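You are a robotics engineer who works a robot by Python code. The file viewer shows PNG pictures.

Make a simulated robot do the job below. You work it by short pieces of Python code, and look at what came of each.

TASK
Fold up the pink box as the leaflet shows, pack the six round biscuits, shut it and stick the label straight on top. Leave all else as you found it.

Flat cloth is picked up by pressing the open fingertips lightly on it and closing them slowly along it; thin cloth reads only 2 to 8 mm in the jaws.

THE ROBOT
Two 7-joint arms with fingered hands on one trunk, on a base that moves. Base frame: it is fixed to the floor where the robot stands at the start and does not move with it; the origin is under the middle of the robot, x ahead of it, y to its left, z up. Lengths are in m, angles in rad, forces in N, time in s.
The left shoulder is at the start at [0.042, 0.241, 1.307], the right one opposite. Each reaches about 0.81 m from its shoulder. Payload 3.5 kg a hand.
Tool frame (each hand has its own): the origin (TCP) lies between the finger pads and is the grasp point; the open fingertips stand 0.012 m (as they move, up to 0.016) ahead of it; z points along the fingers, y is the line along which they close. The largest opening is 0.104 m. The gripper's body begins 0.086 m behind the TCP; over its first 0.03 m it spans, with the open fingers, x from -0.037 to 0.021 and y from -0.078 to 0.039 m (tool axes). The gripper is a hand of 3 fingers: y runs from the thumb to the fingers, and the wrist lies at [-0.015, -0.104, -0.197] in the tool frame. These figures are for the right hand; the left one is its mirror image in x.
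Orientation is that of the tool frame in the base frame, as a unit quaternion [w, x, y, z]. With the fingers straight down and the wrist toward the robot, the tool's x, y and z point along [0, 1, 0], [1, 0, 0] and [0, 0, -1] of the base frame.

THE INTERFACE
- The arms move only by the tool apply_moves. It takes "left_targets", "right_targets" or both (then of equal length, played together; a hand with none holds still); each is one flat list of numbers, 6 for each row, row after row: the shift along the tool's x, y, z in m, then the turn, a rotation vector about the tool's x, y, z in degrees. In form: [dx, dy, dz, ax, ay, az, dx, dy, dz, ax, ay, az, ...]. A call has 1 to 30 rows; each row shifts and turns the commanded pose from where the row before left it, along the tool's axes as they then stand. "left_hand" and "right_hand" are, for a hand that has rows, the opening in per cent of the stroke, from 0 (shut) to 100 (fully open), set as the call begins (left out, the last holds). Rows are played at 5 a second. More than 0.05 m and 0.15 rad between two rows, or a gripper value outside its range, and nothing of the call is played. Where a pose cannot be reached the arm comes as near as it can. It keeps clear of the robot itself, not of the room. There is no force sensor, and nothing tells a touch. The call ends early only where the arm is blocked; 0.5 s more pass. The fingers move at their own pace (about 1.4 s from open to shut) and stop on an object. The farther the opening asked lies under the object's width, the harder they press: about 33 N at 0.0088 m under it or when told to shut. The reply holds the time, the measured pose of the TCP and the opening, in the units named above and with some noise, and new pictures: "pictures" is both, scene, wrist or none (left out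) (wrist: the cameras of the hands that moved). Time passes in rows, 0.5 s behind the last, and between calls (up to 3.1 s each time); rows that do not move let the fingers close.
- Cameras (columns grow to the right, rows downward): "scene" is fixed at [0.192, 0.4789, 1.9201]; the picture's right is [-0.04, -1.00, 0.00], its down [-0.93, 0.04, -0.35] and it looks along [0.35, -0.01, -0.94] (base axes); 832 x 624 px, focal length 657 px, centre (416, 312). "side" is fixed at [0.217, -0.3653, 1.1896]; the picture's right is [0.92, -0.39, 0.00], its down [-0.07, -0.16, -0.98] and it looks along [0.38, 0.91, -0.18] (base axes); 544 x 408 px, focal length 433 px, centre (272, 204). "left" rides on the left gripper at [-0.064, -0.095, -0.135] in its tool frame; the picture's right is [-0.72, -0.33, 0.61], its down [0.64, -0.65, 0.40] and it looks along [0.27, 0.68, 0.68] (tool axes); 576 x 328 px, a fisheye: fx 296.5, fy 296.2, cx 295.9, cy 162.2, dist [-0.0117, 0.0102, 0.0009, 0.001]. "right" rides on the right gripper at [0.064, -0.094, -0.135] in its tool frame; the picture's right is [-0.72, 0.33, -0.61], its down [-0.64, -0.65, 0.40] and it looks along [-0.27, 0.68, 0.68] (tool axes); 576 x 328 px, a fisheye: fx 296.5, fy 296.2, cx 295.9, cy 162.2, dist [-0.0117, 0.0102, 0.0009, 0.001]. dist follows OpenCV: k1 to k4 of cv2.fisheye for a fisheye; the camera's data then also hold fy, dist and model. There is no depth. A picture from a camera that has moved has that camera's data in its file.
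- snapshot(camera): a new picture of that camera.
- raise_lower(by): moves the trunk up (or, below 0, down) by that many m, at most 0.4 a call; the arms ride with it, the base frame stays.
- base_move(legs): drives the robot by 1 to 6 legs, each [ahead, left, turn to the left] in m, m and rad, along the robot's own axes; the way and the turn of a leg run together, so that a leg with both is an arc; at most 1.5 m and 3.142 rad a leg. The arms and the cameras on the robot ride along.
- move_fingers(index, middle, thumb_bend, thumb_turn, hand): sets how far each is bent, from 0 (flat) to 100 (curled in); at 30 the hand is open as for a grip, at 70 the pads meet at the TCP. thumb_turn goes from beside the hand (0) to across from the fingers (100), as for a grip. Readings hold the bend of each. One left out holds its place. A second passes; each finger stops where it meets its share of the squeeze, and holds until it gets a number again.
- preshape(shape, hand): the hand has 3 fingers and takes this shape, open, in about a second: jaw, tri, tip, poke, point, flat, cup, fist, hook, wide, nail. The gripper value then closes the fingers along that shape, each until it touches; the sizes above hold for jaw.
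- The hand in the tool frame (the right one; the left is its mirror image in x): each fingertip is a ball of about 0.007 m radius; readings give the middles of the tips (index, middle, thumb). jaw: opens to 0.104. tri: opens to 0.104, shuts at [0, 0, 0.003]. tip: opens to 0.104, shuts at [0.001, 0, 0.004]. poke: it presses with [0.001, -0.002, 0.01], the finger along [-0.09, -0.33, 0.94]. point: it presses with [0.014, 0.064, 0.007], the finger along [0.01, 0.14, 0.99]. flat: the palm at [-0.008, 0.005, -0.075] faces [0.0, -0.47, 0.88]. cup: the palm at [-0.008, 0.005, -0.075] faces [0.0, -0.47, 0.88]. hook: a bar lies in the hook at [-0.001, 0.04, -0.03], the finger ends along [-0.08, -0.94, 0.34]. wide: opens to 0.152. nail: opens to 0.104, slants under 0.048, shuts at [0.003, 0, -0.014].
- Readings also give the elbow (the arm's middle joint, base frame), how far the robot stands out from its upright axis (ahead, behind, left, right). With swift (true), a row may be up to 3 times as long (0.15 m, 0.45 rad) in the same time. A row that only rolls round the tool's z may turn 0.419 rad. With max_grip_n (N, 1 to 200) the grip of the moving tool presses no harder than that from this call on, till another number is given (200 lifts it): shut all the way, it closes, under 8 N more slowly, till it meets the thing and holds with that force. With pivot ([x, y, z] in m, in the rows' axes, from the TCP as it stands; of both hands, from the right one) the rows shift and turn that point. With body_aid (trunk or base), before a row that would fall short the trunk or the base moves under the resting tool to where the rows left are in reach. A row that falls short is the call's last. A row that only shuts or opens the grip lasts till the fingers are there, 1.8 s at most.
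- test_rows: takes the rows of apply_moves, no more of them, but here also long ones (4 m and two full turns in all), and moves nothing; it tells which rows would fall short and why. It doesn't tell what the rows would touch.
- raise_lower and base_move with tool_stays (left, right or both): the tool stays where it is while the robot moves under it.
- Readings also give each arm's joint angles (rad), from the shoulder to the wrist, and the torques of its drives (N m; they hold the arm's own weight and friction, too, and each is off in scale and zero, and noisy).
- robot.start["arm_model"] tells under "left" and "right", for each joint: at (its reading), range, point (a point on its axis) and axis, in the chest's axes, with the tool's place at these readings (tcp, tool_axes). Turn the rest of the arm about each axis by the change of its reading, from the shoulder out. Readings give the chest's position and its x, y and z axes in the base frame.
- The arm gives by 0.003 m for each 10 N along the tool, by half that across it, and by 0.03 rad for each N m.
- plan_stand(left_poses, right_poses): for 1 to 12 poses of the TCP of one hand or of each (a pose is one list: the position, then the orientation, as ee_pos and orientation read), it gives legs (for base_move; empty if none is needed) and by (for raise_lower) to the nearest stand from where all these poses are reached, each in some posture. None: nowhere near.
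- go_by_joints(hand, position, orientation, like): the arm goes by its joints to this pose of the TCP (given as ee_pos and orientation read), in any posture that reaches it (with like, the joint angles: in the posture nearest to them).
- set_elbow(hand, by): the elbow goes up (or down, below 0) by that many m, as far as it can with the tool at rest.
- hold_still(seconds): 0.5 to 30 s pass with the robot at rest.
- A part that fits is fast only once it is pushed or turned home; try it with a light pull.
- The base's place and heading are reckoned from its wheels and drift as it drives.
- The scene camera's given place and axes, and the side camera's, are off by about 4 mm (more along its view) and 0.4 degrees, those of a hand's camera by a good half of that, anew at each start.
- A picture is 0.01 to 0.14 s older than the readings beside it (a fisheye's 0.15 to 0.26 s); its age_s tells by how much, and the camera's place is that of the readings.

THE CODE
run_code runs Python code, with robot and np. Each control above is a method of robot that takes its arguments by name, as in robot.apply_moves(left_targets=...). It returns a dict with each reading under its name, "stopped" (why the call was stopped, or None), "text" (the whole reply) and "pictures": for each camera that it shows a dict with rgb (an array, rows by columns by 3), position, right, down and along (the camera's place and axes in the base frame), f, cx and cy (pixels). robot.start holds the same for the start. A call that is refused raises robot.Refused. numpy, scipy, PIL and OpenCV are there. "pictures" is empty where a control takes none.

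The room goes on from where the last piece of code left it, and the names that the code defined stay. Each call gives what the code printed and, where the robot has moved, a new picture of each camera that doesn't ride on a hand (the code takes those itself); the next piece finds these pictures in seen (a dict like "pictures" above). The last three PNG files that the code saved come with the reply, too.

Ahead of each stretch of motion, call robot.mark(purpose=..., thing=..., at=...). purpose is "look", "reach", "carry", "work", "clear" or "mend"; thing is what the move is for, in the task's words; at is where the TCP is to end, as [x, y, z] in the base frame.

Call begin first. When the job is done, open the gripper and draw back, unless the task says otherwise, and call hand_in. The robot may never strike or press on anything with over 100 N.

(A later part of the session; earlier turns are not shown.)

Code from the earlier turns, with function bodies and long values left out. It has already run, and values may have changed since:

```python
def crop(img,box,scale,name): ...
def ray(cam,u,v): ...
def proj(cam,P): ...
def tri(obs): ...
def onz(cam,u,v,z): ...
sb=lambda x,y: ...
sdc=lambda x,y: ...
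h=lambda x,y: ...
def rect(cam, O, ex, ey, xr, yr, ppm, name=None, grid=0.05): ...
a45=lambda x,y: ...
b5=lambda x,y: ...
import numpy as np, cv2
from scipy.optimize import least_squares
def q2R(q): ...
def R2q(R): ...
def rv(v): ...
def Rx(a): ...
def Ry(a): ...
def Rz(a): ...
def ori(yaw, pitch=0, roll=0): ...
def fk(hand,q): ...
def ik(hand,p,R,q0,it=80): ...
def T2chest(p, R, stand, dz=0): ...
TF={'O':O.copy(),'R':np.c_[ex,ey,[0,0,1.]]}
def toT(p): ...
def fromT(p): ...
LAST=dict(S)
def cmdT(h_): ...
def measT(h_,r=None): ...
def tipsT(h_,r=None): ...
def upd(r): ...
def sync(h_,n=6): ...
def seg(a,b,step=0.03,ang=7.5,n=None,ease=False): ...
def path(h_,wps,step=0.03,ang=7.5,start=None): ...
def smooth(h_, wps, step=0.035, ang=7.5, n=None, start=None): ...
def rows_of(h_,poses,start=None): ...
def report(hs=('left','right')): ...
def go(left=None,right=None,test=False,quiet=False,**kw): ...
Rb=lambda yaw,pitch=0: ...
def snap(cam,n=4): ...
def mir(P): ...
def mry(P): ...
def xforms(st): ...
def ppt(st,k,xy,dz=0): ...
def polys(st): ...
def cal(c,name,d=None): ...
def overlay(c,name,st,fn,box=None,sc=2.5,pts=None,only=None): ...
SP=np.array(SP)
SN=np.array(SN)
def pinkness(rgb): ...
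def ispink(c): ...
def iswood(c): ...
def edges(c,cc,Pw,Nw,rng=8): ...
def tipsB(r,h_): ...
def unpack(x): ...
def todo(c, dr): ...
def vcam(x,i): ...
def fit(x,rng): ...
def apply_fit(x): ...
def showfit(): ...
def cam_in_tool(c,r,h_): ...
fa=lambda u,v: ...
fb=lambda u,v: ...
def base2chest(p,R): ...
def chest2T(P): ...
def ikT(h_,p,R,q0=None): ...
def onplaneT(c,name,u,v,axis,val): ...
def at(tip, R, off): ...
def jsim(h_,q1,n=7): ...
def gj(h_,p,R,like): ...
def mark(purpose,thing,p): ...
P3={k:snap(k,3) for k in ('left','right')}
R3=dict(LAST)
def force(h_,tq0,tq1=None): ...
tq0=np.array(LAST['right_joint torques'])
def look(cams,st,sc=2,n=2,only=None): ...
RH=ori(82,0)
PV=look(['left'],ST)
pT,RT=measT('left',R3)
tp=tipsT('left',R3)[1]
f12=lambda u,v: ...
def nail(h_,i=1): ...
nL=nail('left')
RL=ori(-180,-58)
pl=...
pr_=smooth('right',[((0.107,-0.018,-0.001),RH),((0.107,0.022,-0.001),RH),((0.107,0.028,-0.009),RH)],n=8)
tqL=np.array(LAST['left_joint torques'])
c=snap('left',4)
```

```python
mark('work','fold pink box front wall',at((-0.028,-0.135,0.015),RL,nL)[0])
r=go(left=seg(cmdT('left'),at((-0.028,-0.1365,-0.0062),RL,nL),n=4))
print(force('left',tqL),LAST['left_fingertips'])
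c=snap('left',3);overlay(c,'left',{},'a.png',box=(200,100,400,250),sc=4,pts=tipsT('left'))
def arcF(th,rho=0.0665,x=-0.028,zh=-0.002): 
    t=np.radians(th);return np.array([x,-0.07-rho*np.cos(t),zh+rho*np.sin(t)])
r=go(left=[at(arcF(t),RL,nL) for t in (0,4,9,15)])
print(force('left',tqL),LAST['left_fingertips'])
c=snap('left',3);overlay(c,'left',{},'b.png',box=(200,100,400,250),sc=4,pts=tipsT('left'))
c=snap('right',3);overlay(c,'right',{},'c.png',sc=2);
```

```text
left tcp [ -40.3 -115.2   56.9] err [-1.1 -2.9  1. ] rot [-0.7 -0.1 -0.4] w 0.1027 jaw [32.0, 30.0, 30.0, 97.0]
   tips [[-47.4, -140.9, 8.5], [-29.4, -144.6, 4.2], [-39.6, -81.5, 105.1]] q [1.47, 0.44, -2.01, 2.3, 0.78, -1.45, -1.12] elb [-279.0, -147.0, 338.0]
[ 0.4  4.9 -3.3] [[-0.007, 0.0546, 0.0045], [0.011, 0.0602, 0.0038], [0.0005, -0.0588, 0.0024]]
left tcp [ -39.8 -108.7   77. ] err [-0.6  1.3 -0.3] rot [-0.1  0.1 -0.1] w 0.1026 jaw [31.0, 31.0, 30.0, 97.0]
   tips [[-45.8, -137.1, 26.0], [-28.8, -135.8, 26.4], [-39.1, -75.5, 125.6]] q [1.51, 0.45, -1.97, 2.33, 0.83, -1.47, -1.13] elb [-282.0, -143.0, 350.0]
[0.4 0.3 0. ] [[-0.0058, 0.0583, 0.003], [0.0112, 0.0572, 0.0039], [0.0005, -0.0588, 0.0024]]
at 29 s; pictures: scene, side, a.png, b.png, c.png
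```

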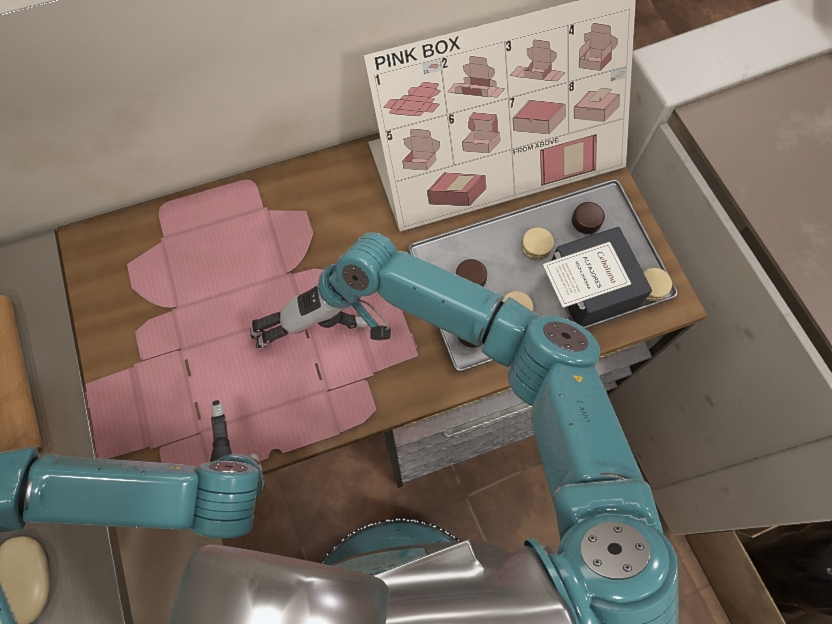

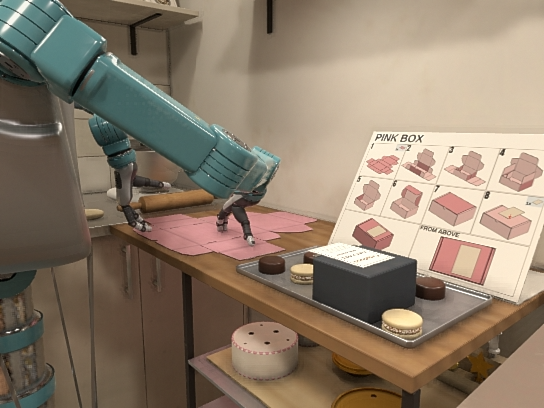

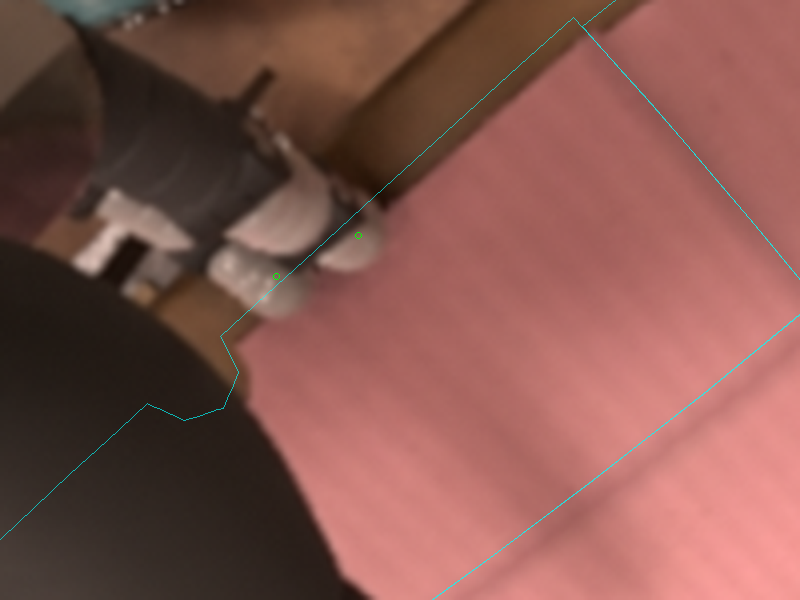

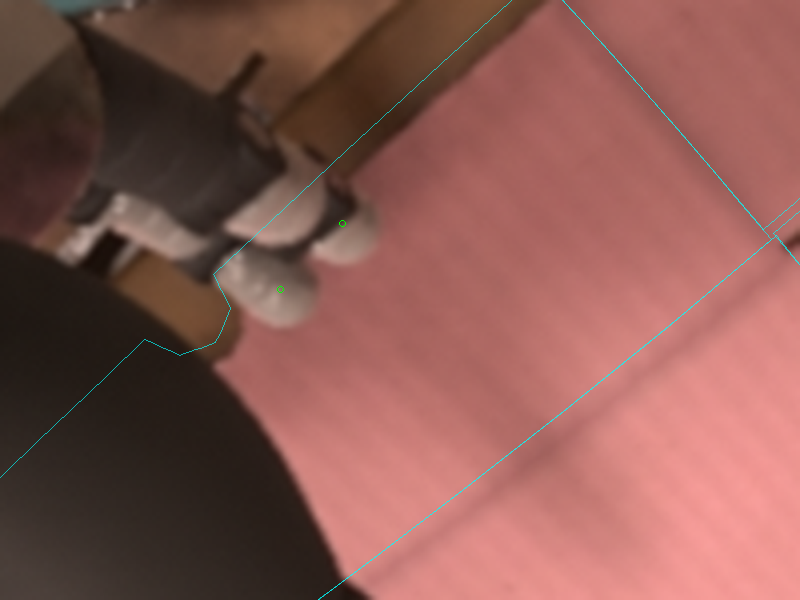

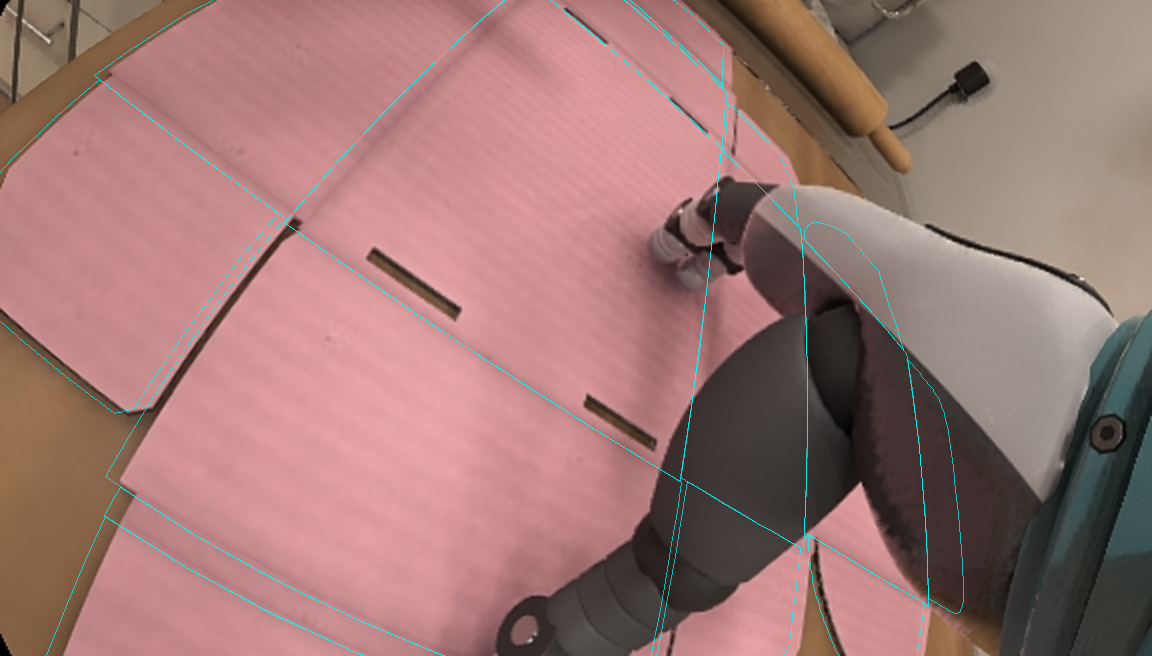

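```python
def fitflat(views,st,sel=None):
    v=np.array([st.get('x',0),st.get('y',0),st.get('yaw',0)],float)
    m=np.ones(len(SP),bool) if sel is None else sel
    W=lambda v,P:fromT(P@Rz(v[2]).T+[v[0]/1000,v[1]/1000,0])
    for rng in (10,6,3):
        E=[(cal(c,n),edges(c,cal(c,n),W(v,SP[m]),SN[m]@Rz(v[2]).T@TF['R'].T,rng)) for n,c in views.items()]
        def res(v): return np.concatenate([np.sum((proj(cc,W(v,SP[m][[a[0] for a in e]]))-np.array([a[1] for a in e]))*np.array([a[2] for a in e]),1) for cc,e in E if e])
        r=least_squares(res,v,loss='soft_l1',f_scale=0.5);v=r.x
    print('fit',v.round(2),len(r.fun),np.median(np.abs(r.fun)).round(2))
    o=dict(st);o.update(x=v[0],y=v[1],yaw=v[2]);return o
ST=fitflat({'scene':snap('scene',3)},{})
fitflat({'left':snap('left',3)},ST);fitflat({'right':snap('right',3)},ST)
RLs=ori(-180,-45);mL=np.array(LAST['left_fingertips'][1])
RHs=ori(75,4);tR=np.array(LAST['right_fingertips'][2])
pl=smooth('left',[at((-0.12,-0.03,0.05),ori(-180,-51),mL),at((-0.205,0.085,0.025),RLs,mL),at((-0.21,0.09,0.003),RLs,mL)],step=0.04)
pr_=smooth('right',[at((0.19,0.025,0.022),ori(80,1),tR),at((0.208,0.082,0.02),RHs,tR),at((0.21,0.086,0.003),RHs,tR)],n=len(pl))
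for h_,ps in(('left',pl),('right',pr_)):
    q,e,pts=ikT(h_,*ps[-1]);print(h_,round(e,4),q.round(2),pts[3].round(2),pts[5].round(2))
```

```text
fit [ 0.55  3.59 -0.48] 122 0.1
fit [-0.76  4.33 -0.52] 68 0.3
fit [-0.62  6.24 -0.89] 28 0.15
left 0.0 [ 1.36  0.65 -1.57  1.23  1.34 -1.23 -2.52] [-0.33 -0.18  0.33] [-0.21  0.06  0.26]
right 0.0 [ 1.04  0.18 -0.94  0.73  1.46 -1.04 -1.12] [ 0.34 -0.17  0.24] [0.25 0.09 0.18]
at 29 s; pictures: none, as the robot has not moved
```

```python
mark('reach','pink box side panels',pl[-1][0])
r=go(left=pl,right=pr_)
mark('work','slide pink box to the table edge',at((-0.21,0.026,0.003),RLs,mL)[0])
r=go(left=seg(cmdT('left'),at((-0.21,0.025,0.003),RLs,mL),n=8),right=seg(cmdT('right'),at((0.21,0.025,0.003),RHs,tR),n=8))
ST=fitflat({'scene':snap('scene',3)},{'y':-45})
```

```text
left tcp [-220.7  127.9   47.3] err [0.5 0.2 1.1] rot [-0.3 -0.   0.1] w 0.1022 jaw [31.0, 32.0, 30.0, 97.0]
   tips [[-226.5, 89.2, 4.9], [-208.8, 90.2, 4.7], [-220.3, 171.4, 87.0]] q [1.54, 0.63, -1.89, 1.22, 1.55, -1.09, -2.51] elb [-331.0, -167.0, 359.0]
right tcp [126.7 108.3  -4.4] err [-1.3 -0.1  1.8] rot [-0.2 -0.2 -0. ] w 0.1518 wide [14.0, 16.0, 0.0, 100.0]
   tips [[46.3, 124.0, 15.0], [50.4, 140.0, 14.1], [208.6, 85.9, 5.1]] q [1.06, 0.19, -1.0, 0.74, 1.52, -1.02, -1.1] elb [340.0, -162.0, 246.0]
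left tcp [-220.7   66.4   47.9] err [0.5 3.7 1.7] rot [-0.1 -0.2  0.1] w 0.1013 jaw [31.0, 31.0, 30.0, 97.0]
   tips [[-226.8, 27.5, 5.2], [-210.7, 27.8, 4.2], [-220.4, 109.7, 87.7]] q [1.59, 0.79, -1.95, 1.59, 1.42, -1.07, -2.28] elb [-371.0, -196.0, 373.0]
right tcp [127.7  46.6  -7. ] err [-0.3 -0.7 -0.8] rot [-0.2 -0.4  0.2] w 0.1518 wide [14.0, 16.0, 0.0, 100.0]
   tips [[47.2, 62.0, 12.0], [51.2, 78.1, 11.2], [209.7, 24.6, 2.9]] q [0.94, 0.41, -1.09, 1.23, 1.41, -0.96, -0.8] elb [402.0, -198.0, 222.0]
fit [  1.08 -44.23  -0.33] 122 0.1
at 34 s; pictures: scene, side
```

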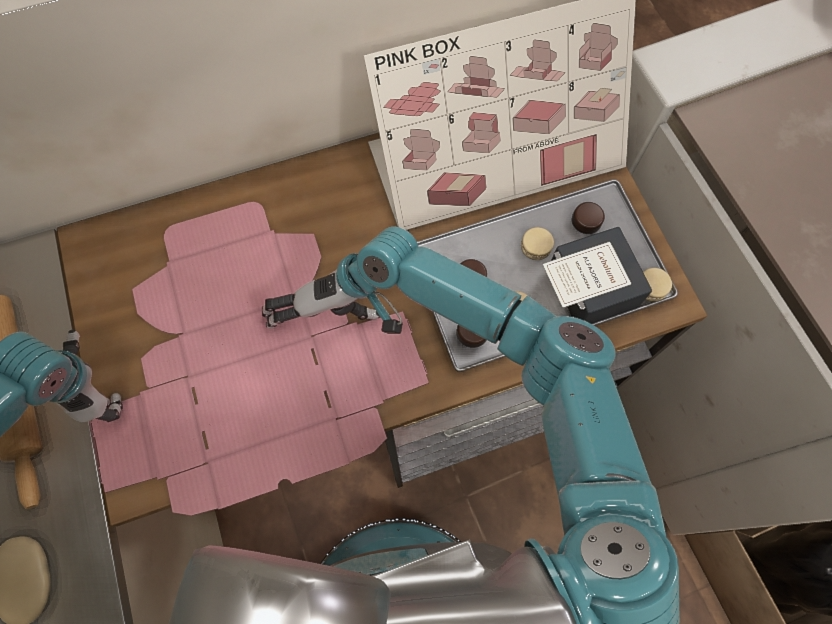

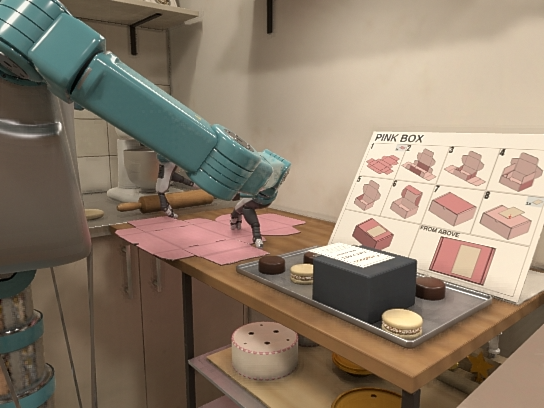

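```python
RL=ori(-180,-50);offL=np.mean(LAST['left_fingertips'][:2],0)
def arcF(th,rho=0.061,x=-0.035,d=0.0085):
    t=np.radians(th);return np.array([x,ST['y']/1000-0.07-rho*np.cos(t)-d*np.sin(t),-0.001+rho*np.sin(t)-d*np.cos(t)])
pl=smooth('left',[at((-0.205,0.025,0.028),RLs,offL),at((-0.12,-0.12,0.04),ori(-180,-48),offL),at((-0.045,-0.203,0.018),RL,offL),at((-0.035,-0.205,-0.018),RL,offL),at((-0.035,-0.178,-0.022),RL,offL)],step=0.03)
pr_=smooth('right',[at((0.21,0.026,0.022),RHs,tR),((0.107,-0.016,0.004),RH),((0.107,-0.016,-0.009),RH)],n=8)
mark('reach','pink box front wall',pl[-1][0])
r=go(left=pl,right=pr_)
tqL=np.array(LAST['left_joint torques'])
mark('work','fold pink box front wall',at(arcF(100),RL,offL)[0])
r=go(left=[at(arcF(t),RL,offL) for t in (-3,3,11,20,30,40,50,60,70,80,88,95,100)])
print(force('left',tqL))
ST['F']=100
PV=look(['right','left'],ST)
```

```text
left tcp [ -38.2 -145.1   22. ] err [-1.5 -1.9 -2.4] rot [-0.   0.1  0.3] w 0.0972 jaw [29.0, 30.0, 29.0, 97.0]
   tips [[-43.9, -182.0, -25.5], [-26.2, -179.7, -27.0], [-37.8, -105.4, 65.5]] q [1.42, 0.43, -2.03, 2.27, 0.84, -1.39, -1.13] elb [-276.0, -147.0, 320.0]
right tcp [105.3 -15.7  -7.6] err [-1.7  0.3  1.4] rot [ 0.5  0.5 -0.1] w 0.1516 wide [14.0, 15.0, 0.0, 100.0]
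   tips [[22.7, -9.7, 7.1], [23.7, 7.7, 5.5], [188.7, -28.1, 6.7]] q [0.9, 0.46, -1.15, 1.49, 1.3, -1.0, -0.65] elb [420.0, -208.0, 213.0]
left tcp [-38.9 -78.4 106.4] err [-2.1 -1.2 -0.6] rot [-0.3  0.2 -0.1] w 0.1042 jaw [30.0, 29.0, 29.0, 97.0]
   tips [[-45.5, -113.9, 59.3], [-29.7, -114.9, 57.9], [-38.6, -38.3, 150.4]] q [1.62, 0.49, -1.86, 2.19, 1.17, -1.38, -1.37] elb [-292.0, -144.0, 385.0]
[3.2 4.1 1.2]
at 40 s; pictures: scene, side, a.png, b.png
```

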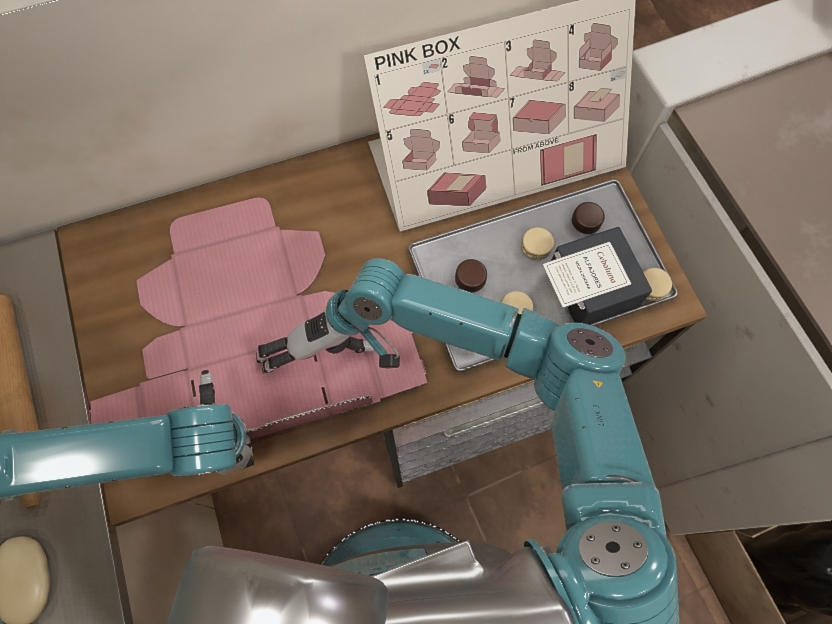

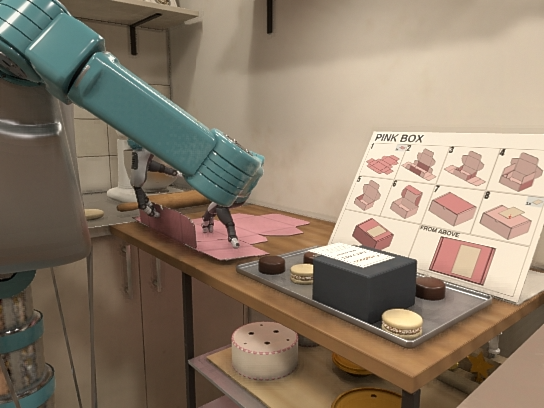

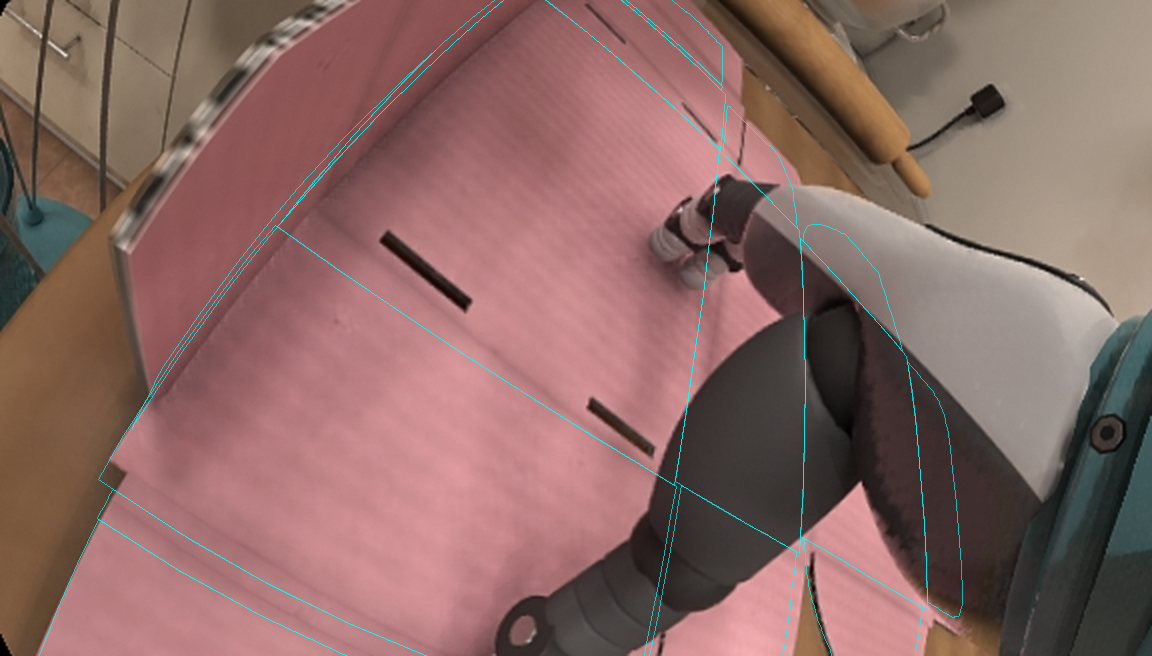

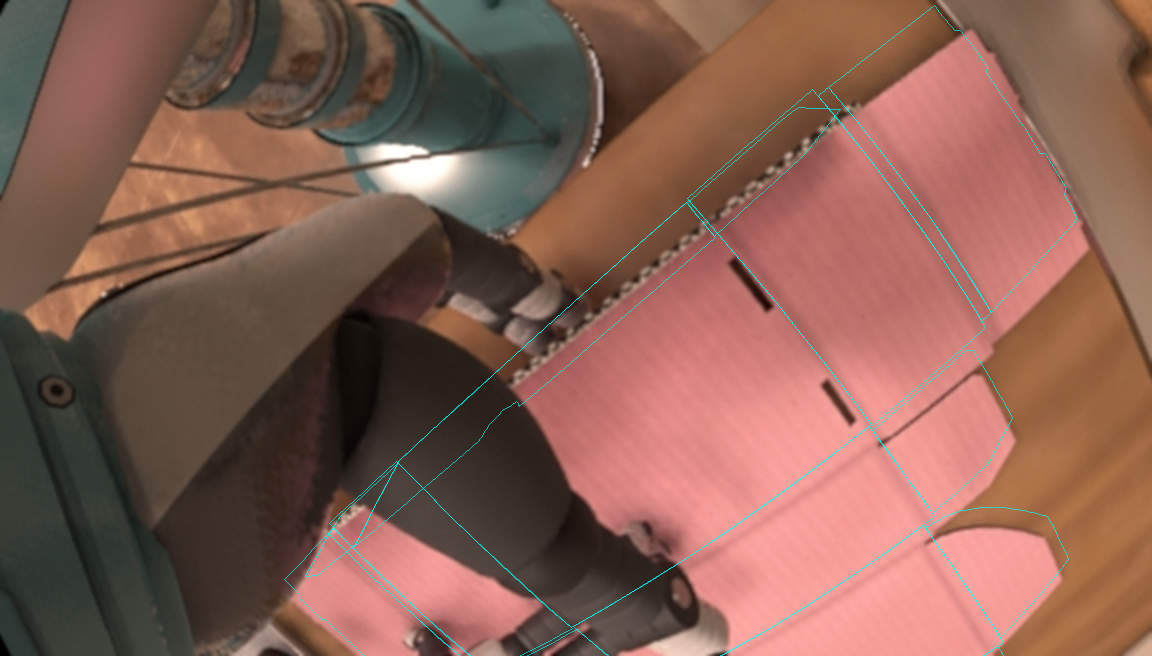

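```python
selB=SP[:,1]>-0.07
sc_=snap('scene',3)
ST=fitflat({'scene':sc_},{'x':2,'y':-37,'yaw':-1.2,'F':90},selB)
def fitpts(obs,st,free,prior=None):
    def res(v):
        s=dict(st);s.update(zip(free,v));out=[]
        for c,n,k,xy,uv in obs: out+=list(proj(cal(c,n),fromT(ppt(s,k,xy)))[0]-np.array(uv))
        out+=[(a-st.get(k,0))*0.02 for k,a in zip(free,v)]
        return out
    r=least_squares(res,[st.get(k,0) for k in free]);s=dict(st);s.update(zip(free,[round(float(a),1) for a in r.x]))
    print({k:s[k] for k in free},'res',r.fun[:2*len(obs)].round(1));return s
h2=lambda u,v:(u/2-.5,v/2-.5)
ST=fitpts([(PV['right'],'right','eFr',(165.7,-124.7),h2(130,250))],ST,['F'])
overlay(PV['right'],'right',ST,'a.png',sc=2);overlay(snap('side',3),'side',ST,'b.png',box=(110,170,330,290),sc=5);
```

```text
fit [  1.12 -36.28  -2.46] 94 0.18
{'F': 83.9} res [-15.3  19.3]
at 40 s; pictures: a.png, b.png
```

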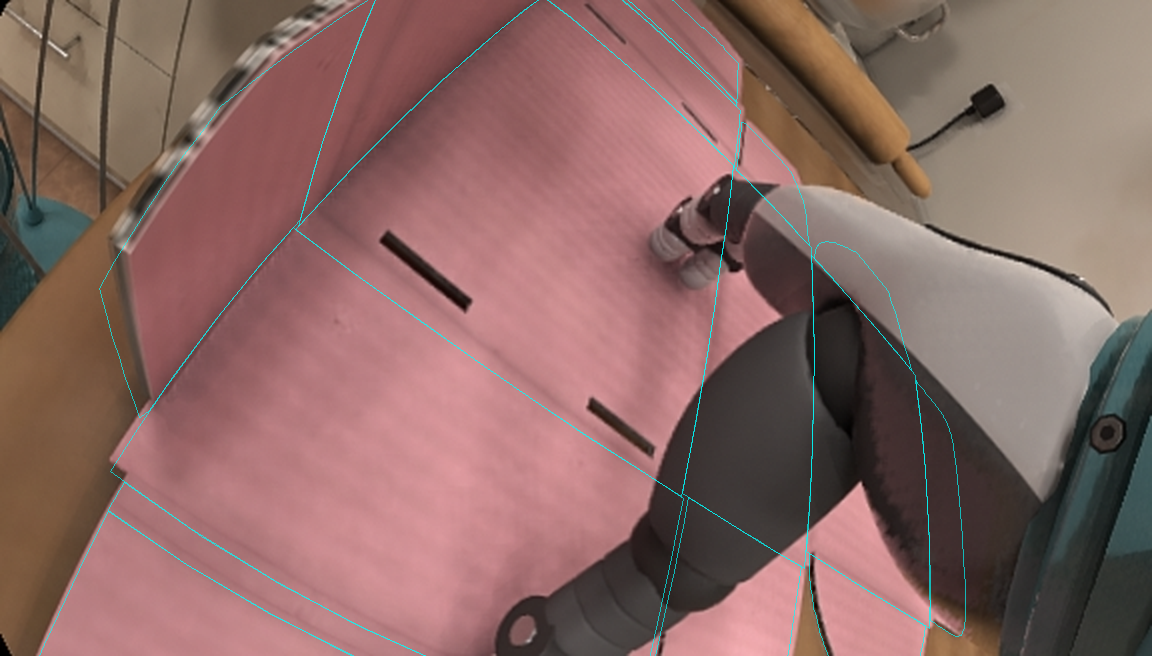

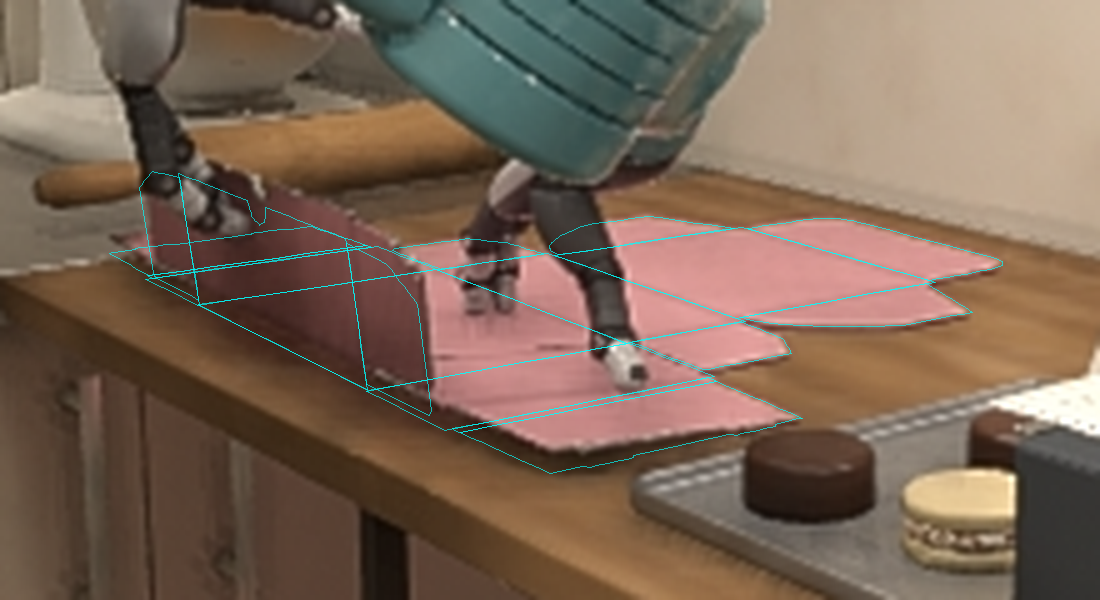

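```python
def boxpt(p,st=None):
    st=st or ST;return Rz(st['yaw'])@np.array(p,float)+[st['x']/1000,st['y']/1000,0]
def arcF(th,rho=0.061,x=-0.035,d=0.009):
    t=np.radians(th);return boxpt([x,-0.07-rho*np.cos(t)-d*np.sin(t),-0.001+rho*np.sin(t)-d*np.cos(t)])
r=go(right=seg(cmdT('right'),((0.107,-0.016,-0.015),RH),n=2))
print(force('right',tq0))
r=go(left=[at(arcF(t),RL,offL) for t in (96,101,105,105)])
print(force('left',tqL))
c1=snap('side',3)
r=go(left=[at(arcF(t),RL,offL) for t in (95,83,70,58,48)])
print(force('left',tqL))
c2=snap('side',3);c3=snap('right',2)
ST=fitflat({'scene':snap('scene',3)},ST,selB)
ST['F']=105;overlay(c1,'side',ST,'a.png',box=(110,170,330,290),sc=5)
ST['F']=75;overlay(c2,'side',ST,'b.png',box=(110,170,330,290),sc=5);overlay(c3,'right',ST,'c.png',sc=2);
```

```text
right tcp [106.2 -14.9  -6.4] err [-0.8  1.1  8.6] rot [ 0.5  0.8 -0.4] w 0.1521 wide [14.0, 16.0, 0.0, 100.0]
   tips [[23.7, -8.6, 8.7], [25.7, 7.0, 8.2], [189.4, -28.0, 7.7]] q [0.89, 0.45, -1.15, 1.47, 1.3, -0.99, -0.66] elb [414.0, -209.0, 214.0]
[ -1.8  -1.9 -17.4]
left tcp [-38.2 -64.7 107.6] err [ 0.1 -1.9  0.9] rot [-0.2 -0.2  0. ] w 0.1039 jaw [29.0, 30.0, 30.0, 97.0]
   tips [[-43.7, -101.1, 60.4], [-27.2, -100.6, 59.0], [-38.3, -24.7, 151.7]] q [1.62, 0.5, -1.86, 2.15, 1.18, -1.35, -1.42] elb [-295.0, -151.0, 381.0]
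[-1.7  3.5 -0.7]
left tcp [ -40.3 -116.8   84.7] err [ 0.3  0.6 -0.1] rot [ 0.2 -0.1  0.1] w 0.1029 jaw [31.0, 30.0, 30.0, 97.0]
   tips [[-45.5, -150.9, 39.3], [-29.1, -151.5, 36.8], [-40.4, -77.1, 129.1]] q [1.56, 0.48, -1.92, 2.3, 1.04, -1.41, -1.23] elb [-291.0, -149.0, 365.0]
[-0.8 -1.  -1.9]
fit [ -0.18 -34.81  -3.2 ] 97 0.1
at 45 s; pictures: scene, side, a.png, b.png, c.png
```

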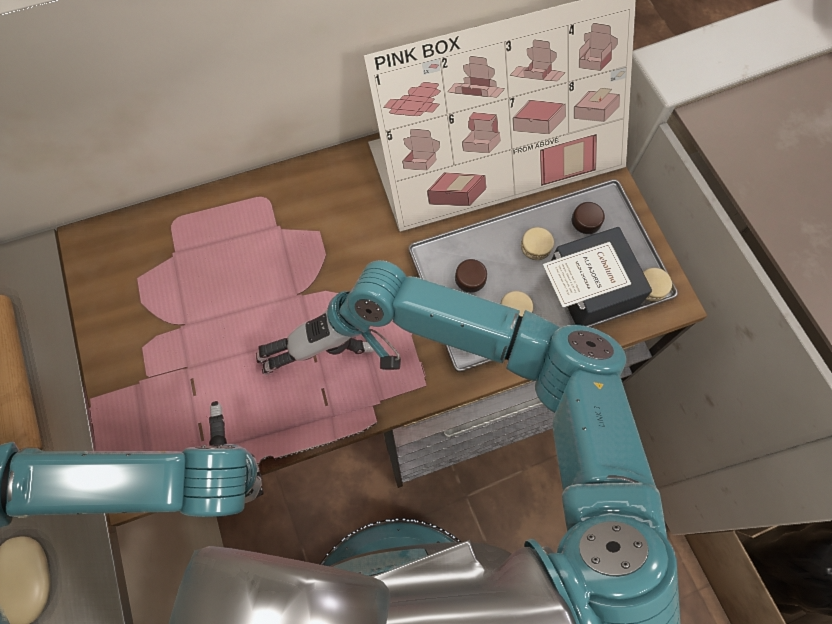

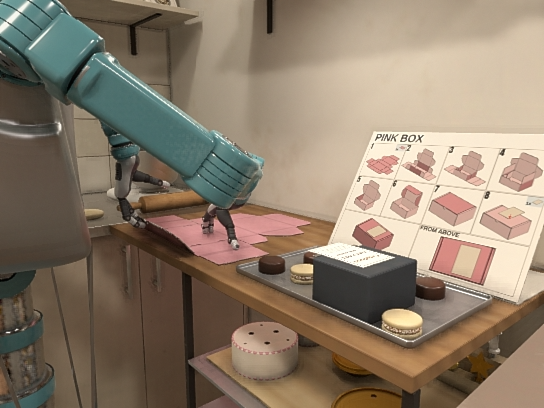

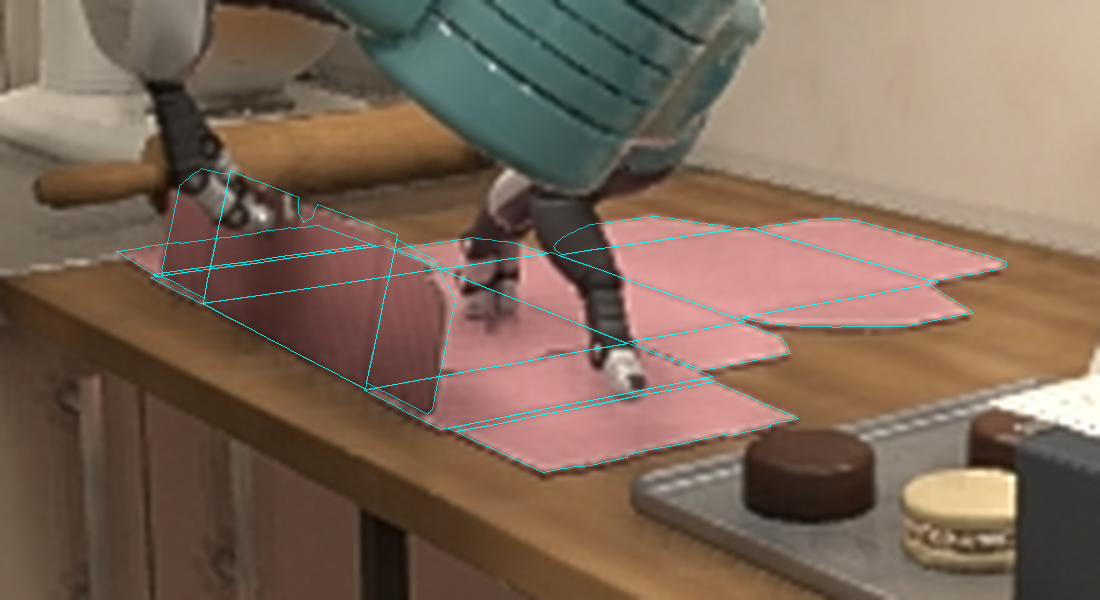

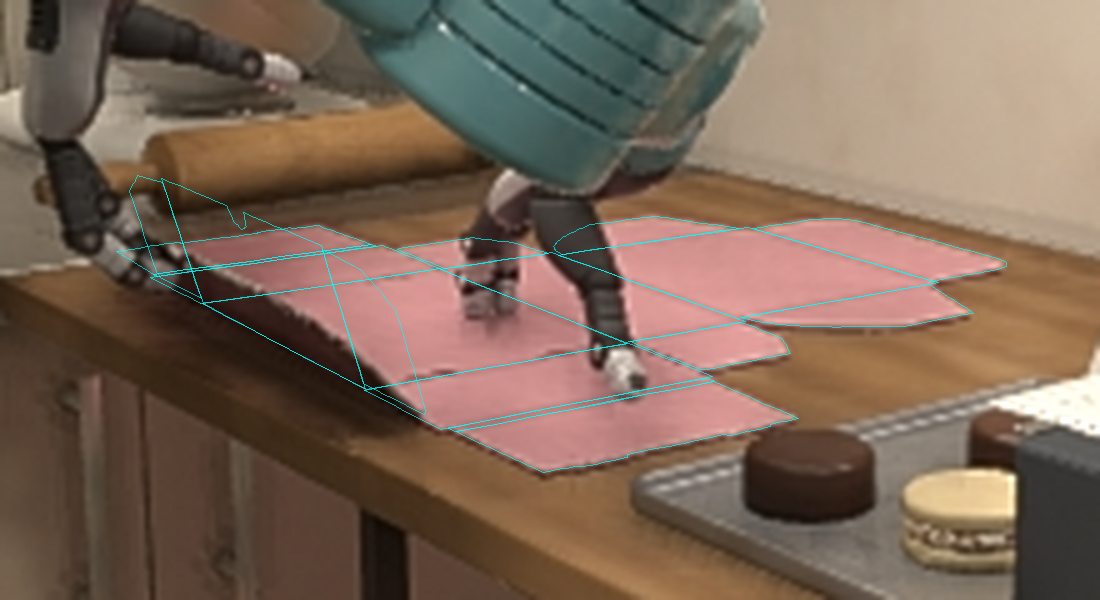

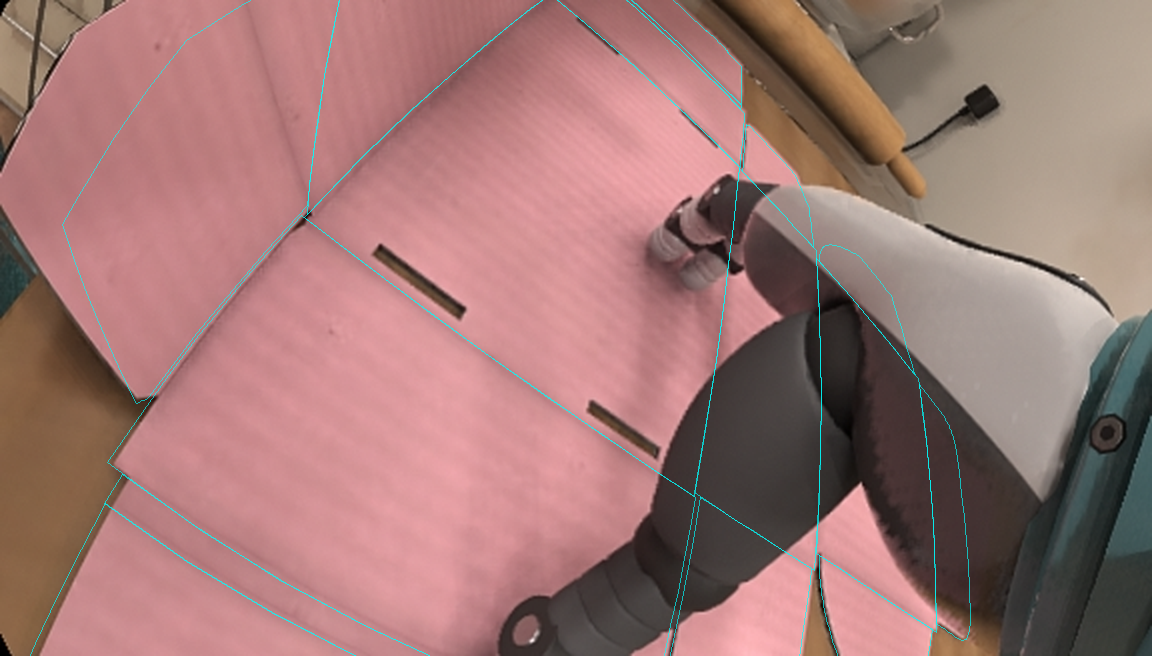

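```python
ST['F']=50
ST=fitpts([(c3,'right','eFr',(165.7,-124.7),h2(0,176)),(c3,'right','eFr',(140.5,-138),h2(77,35))],ST,['F'])
r=go(left=[at(arcF(t),RL,offL) for t in (38,28,18)],right=seg(cmdT('right'),((0.107,-0.016,-0.0125),RH),n=2))
c2=snap('side',3);c3=snap('right',2)
ST['F']=35;overlay(c2,'side',ST,'b.png',box=(110,170,330,290),sc=5);overlay(c3,'right',ST,'c.png',sc=2);
```

```text
{'F': 52.3} res [-5.6  5.5  1.6 -5.9]
left tcp [ -45.  -128.9   54.8] err [-0.8 -0.2 -0.9] rot [ 0.2 -0.1  0.1] w 0.1029 jaw [31.0, 30.0, 30.0, 97.0]
   tips [[-50.1, -163.0, 9.4], [-33.8, -163.5, 6.9], [-45.0, -89.2, 99.2]] q [1.49, 0.47, -1.98, 2.3, 0.93, -1.4, -1.19] elb [-288.0, -151.0, 342.0]
right tcp [105.  -14.1  -6.8] err [-2.   1.9  5.7] rot [ 0.3  0.9 -0.5] w 0.1516 wide [14.0, 16.0, 0.0, 100.0]
   tips [[22.5, -7.6, 8.4], [24.6, 9.5, 7.9], [187.9, -26.2, 7.5]] q [0.89, 0.45, -1.15, 1.47, 1.3, -0.99, -0.65] elb [413.0, -209.0, 209.0]
at 46 s; pictures: scene, side, b.png, c.png
```

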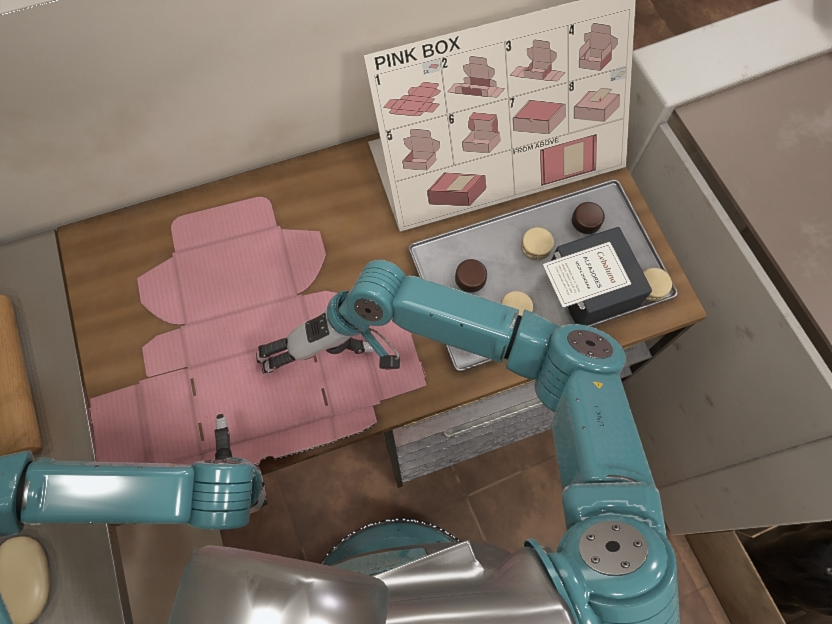

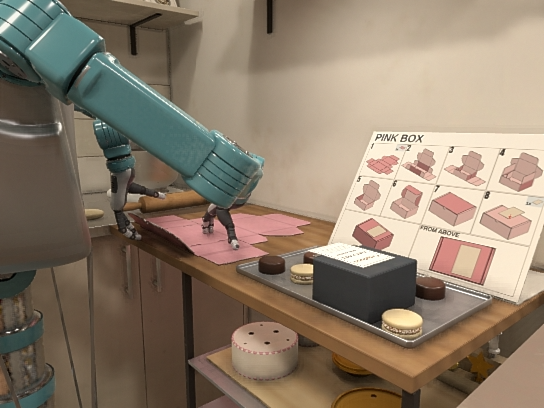

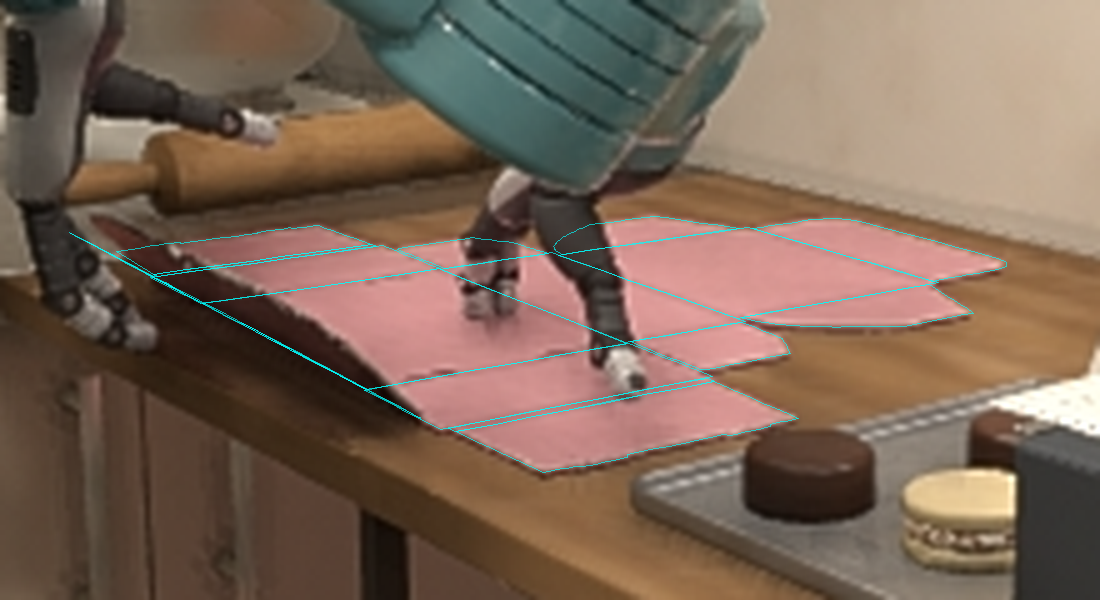

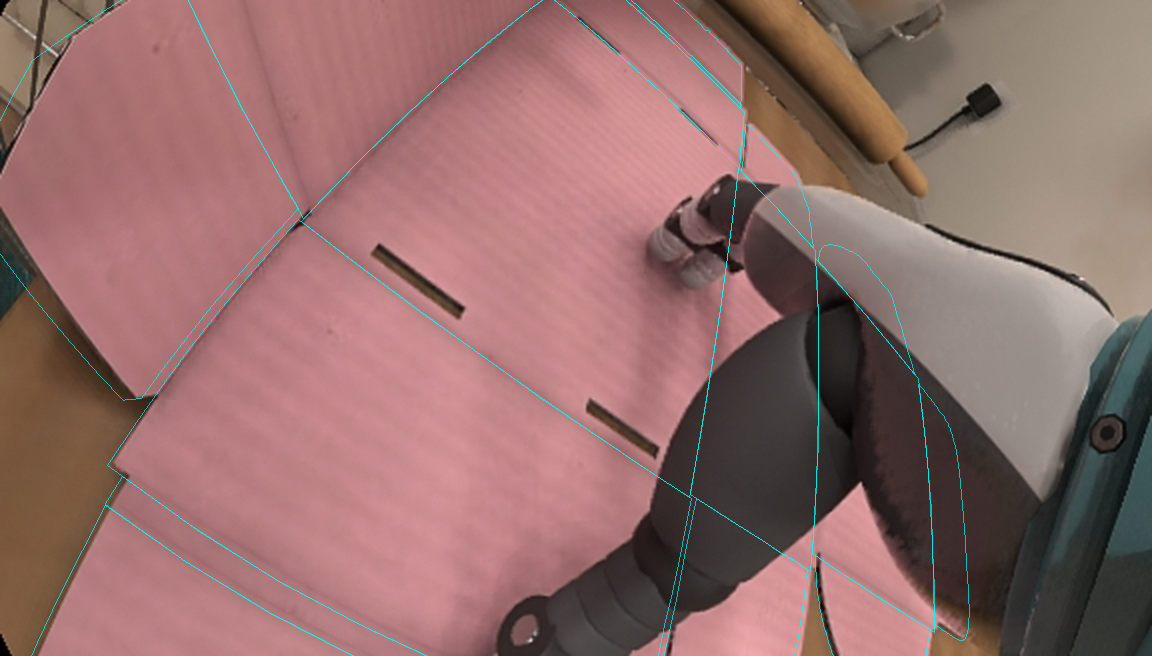

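```python
mark('work','fold pink box front wall',at(arcF(143),RL,offL)[0])
r=go(left=[at(arcF(t),RL,offL) for t in (35,52,68,84,98,110,122,133,140,144,144,144)],right=seg(cmdT('right'),((0.107,-0.016,-0.014),RH),n=2))
print(force('left',tqL))
c1=snap('side',3);c0=snap('right',2)
r=go(left=[at(arcF(t),RL,offL) for t in (132,116,100,84,70,60)])
c2=snap('side',3);c3=snap('right',2)
ST=fitflat({'scene':snap('scene',3)},ST,selB)
ST['F']=143;overlay(c0,'right',ST,'a.png',sc=2)
ST['F']=90;overlay(c2,'side',ST,'b.png',box=(110,170,330,290),sc=5);overlay(c3,'right',ST,'c.png',sc=2);
```

```text
left tcp [-37.6 -26.3  89.9] err [ 0.7 -2.3  1.3] rot [-1.  -0.2 -0.2] w 0.1023 jaw [31.0, 31.0, 30.0, 97.0]
   tips [[-44.1, -62.5, 44.0], [-26.5, -60.9, 44.3], [-37.5, 14.4, 133.4]] q [1.61, 0.48, -1.87, 1.98, 1.2, -1.29, -1.55] elb [-289.0, -146.0, 375.0]
right tcp [104.5 -15.6  -7.7] err [-2.5  0.4  6.3] rot [ 0.5  1.1 -0.3] w 0.1516 wide [14.0, 16.0, 0.0, 100.0]
   tips [[22.0, -9.5, 7.8], [24.4, 6.4, 7.1], [186.4, -27.4, 5.6]] q [0.89, 0.45, -1.14, 1.48, 1.31, -0.99, -0.66] elb [413.0, -208.0, 209.0]
[ 0.5  8.4 -5.4]
left tcp [ -43.5 -105.9   91.7] err [-0.6  0.3 -2.1] rot [0.2 0.  0.2] w 0.1032 jaw [31.0, 30.0, 30.0, 97.0]
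   tips [[-49.9, -141.1, 45.0], [-31.7, -140.7, 43.9], [-43.5, -66.3, 136.1]] q [1.59, 0.5, -1.9, 2.29, 1.08, -1.4, -1.27] elb [-293.0, -147.0, 372.0]
fit [ -0.1  -31.91  -3.91] 97 0.11
at 50 s; pictures: scene, side, a.png, b.png, c.png
```

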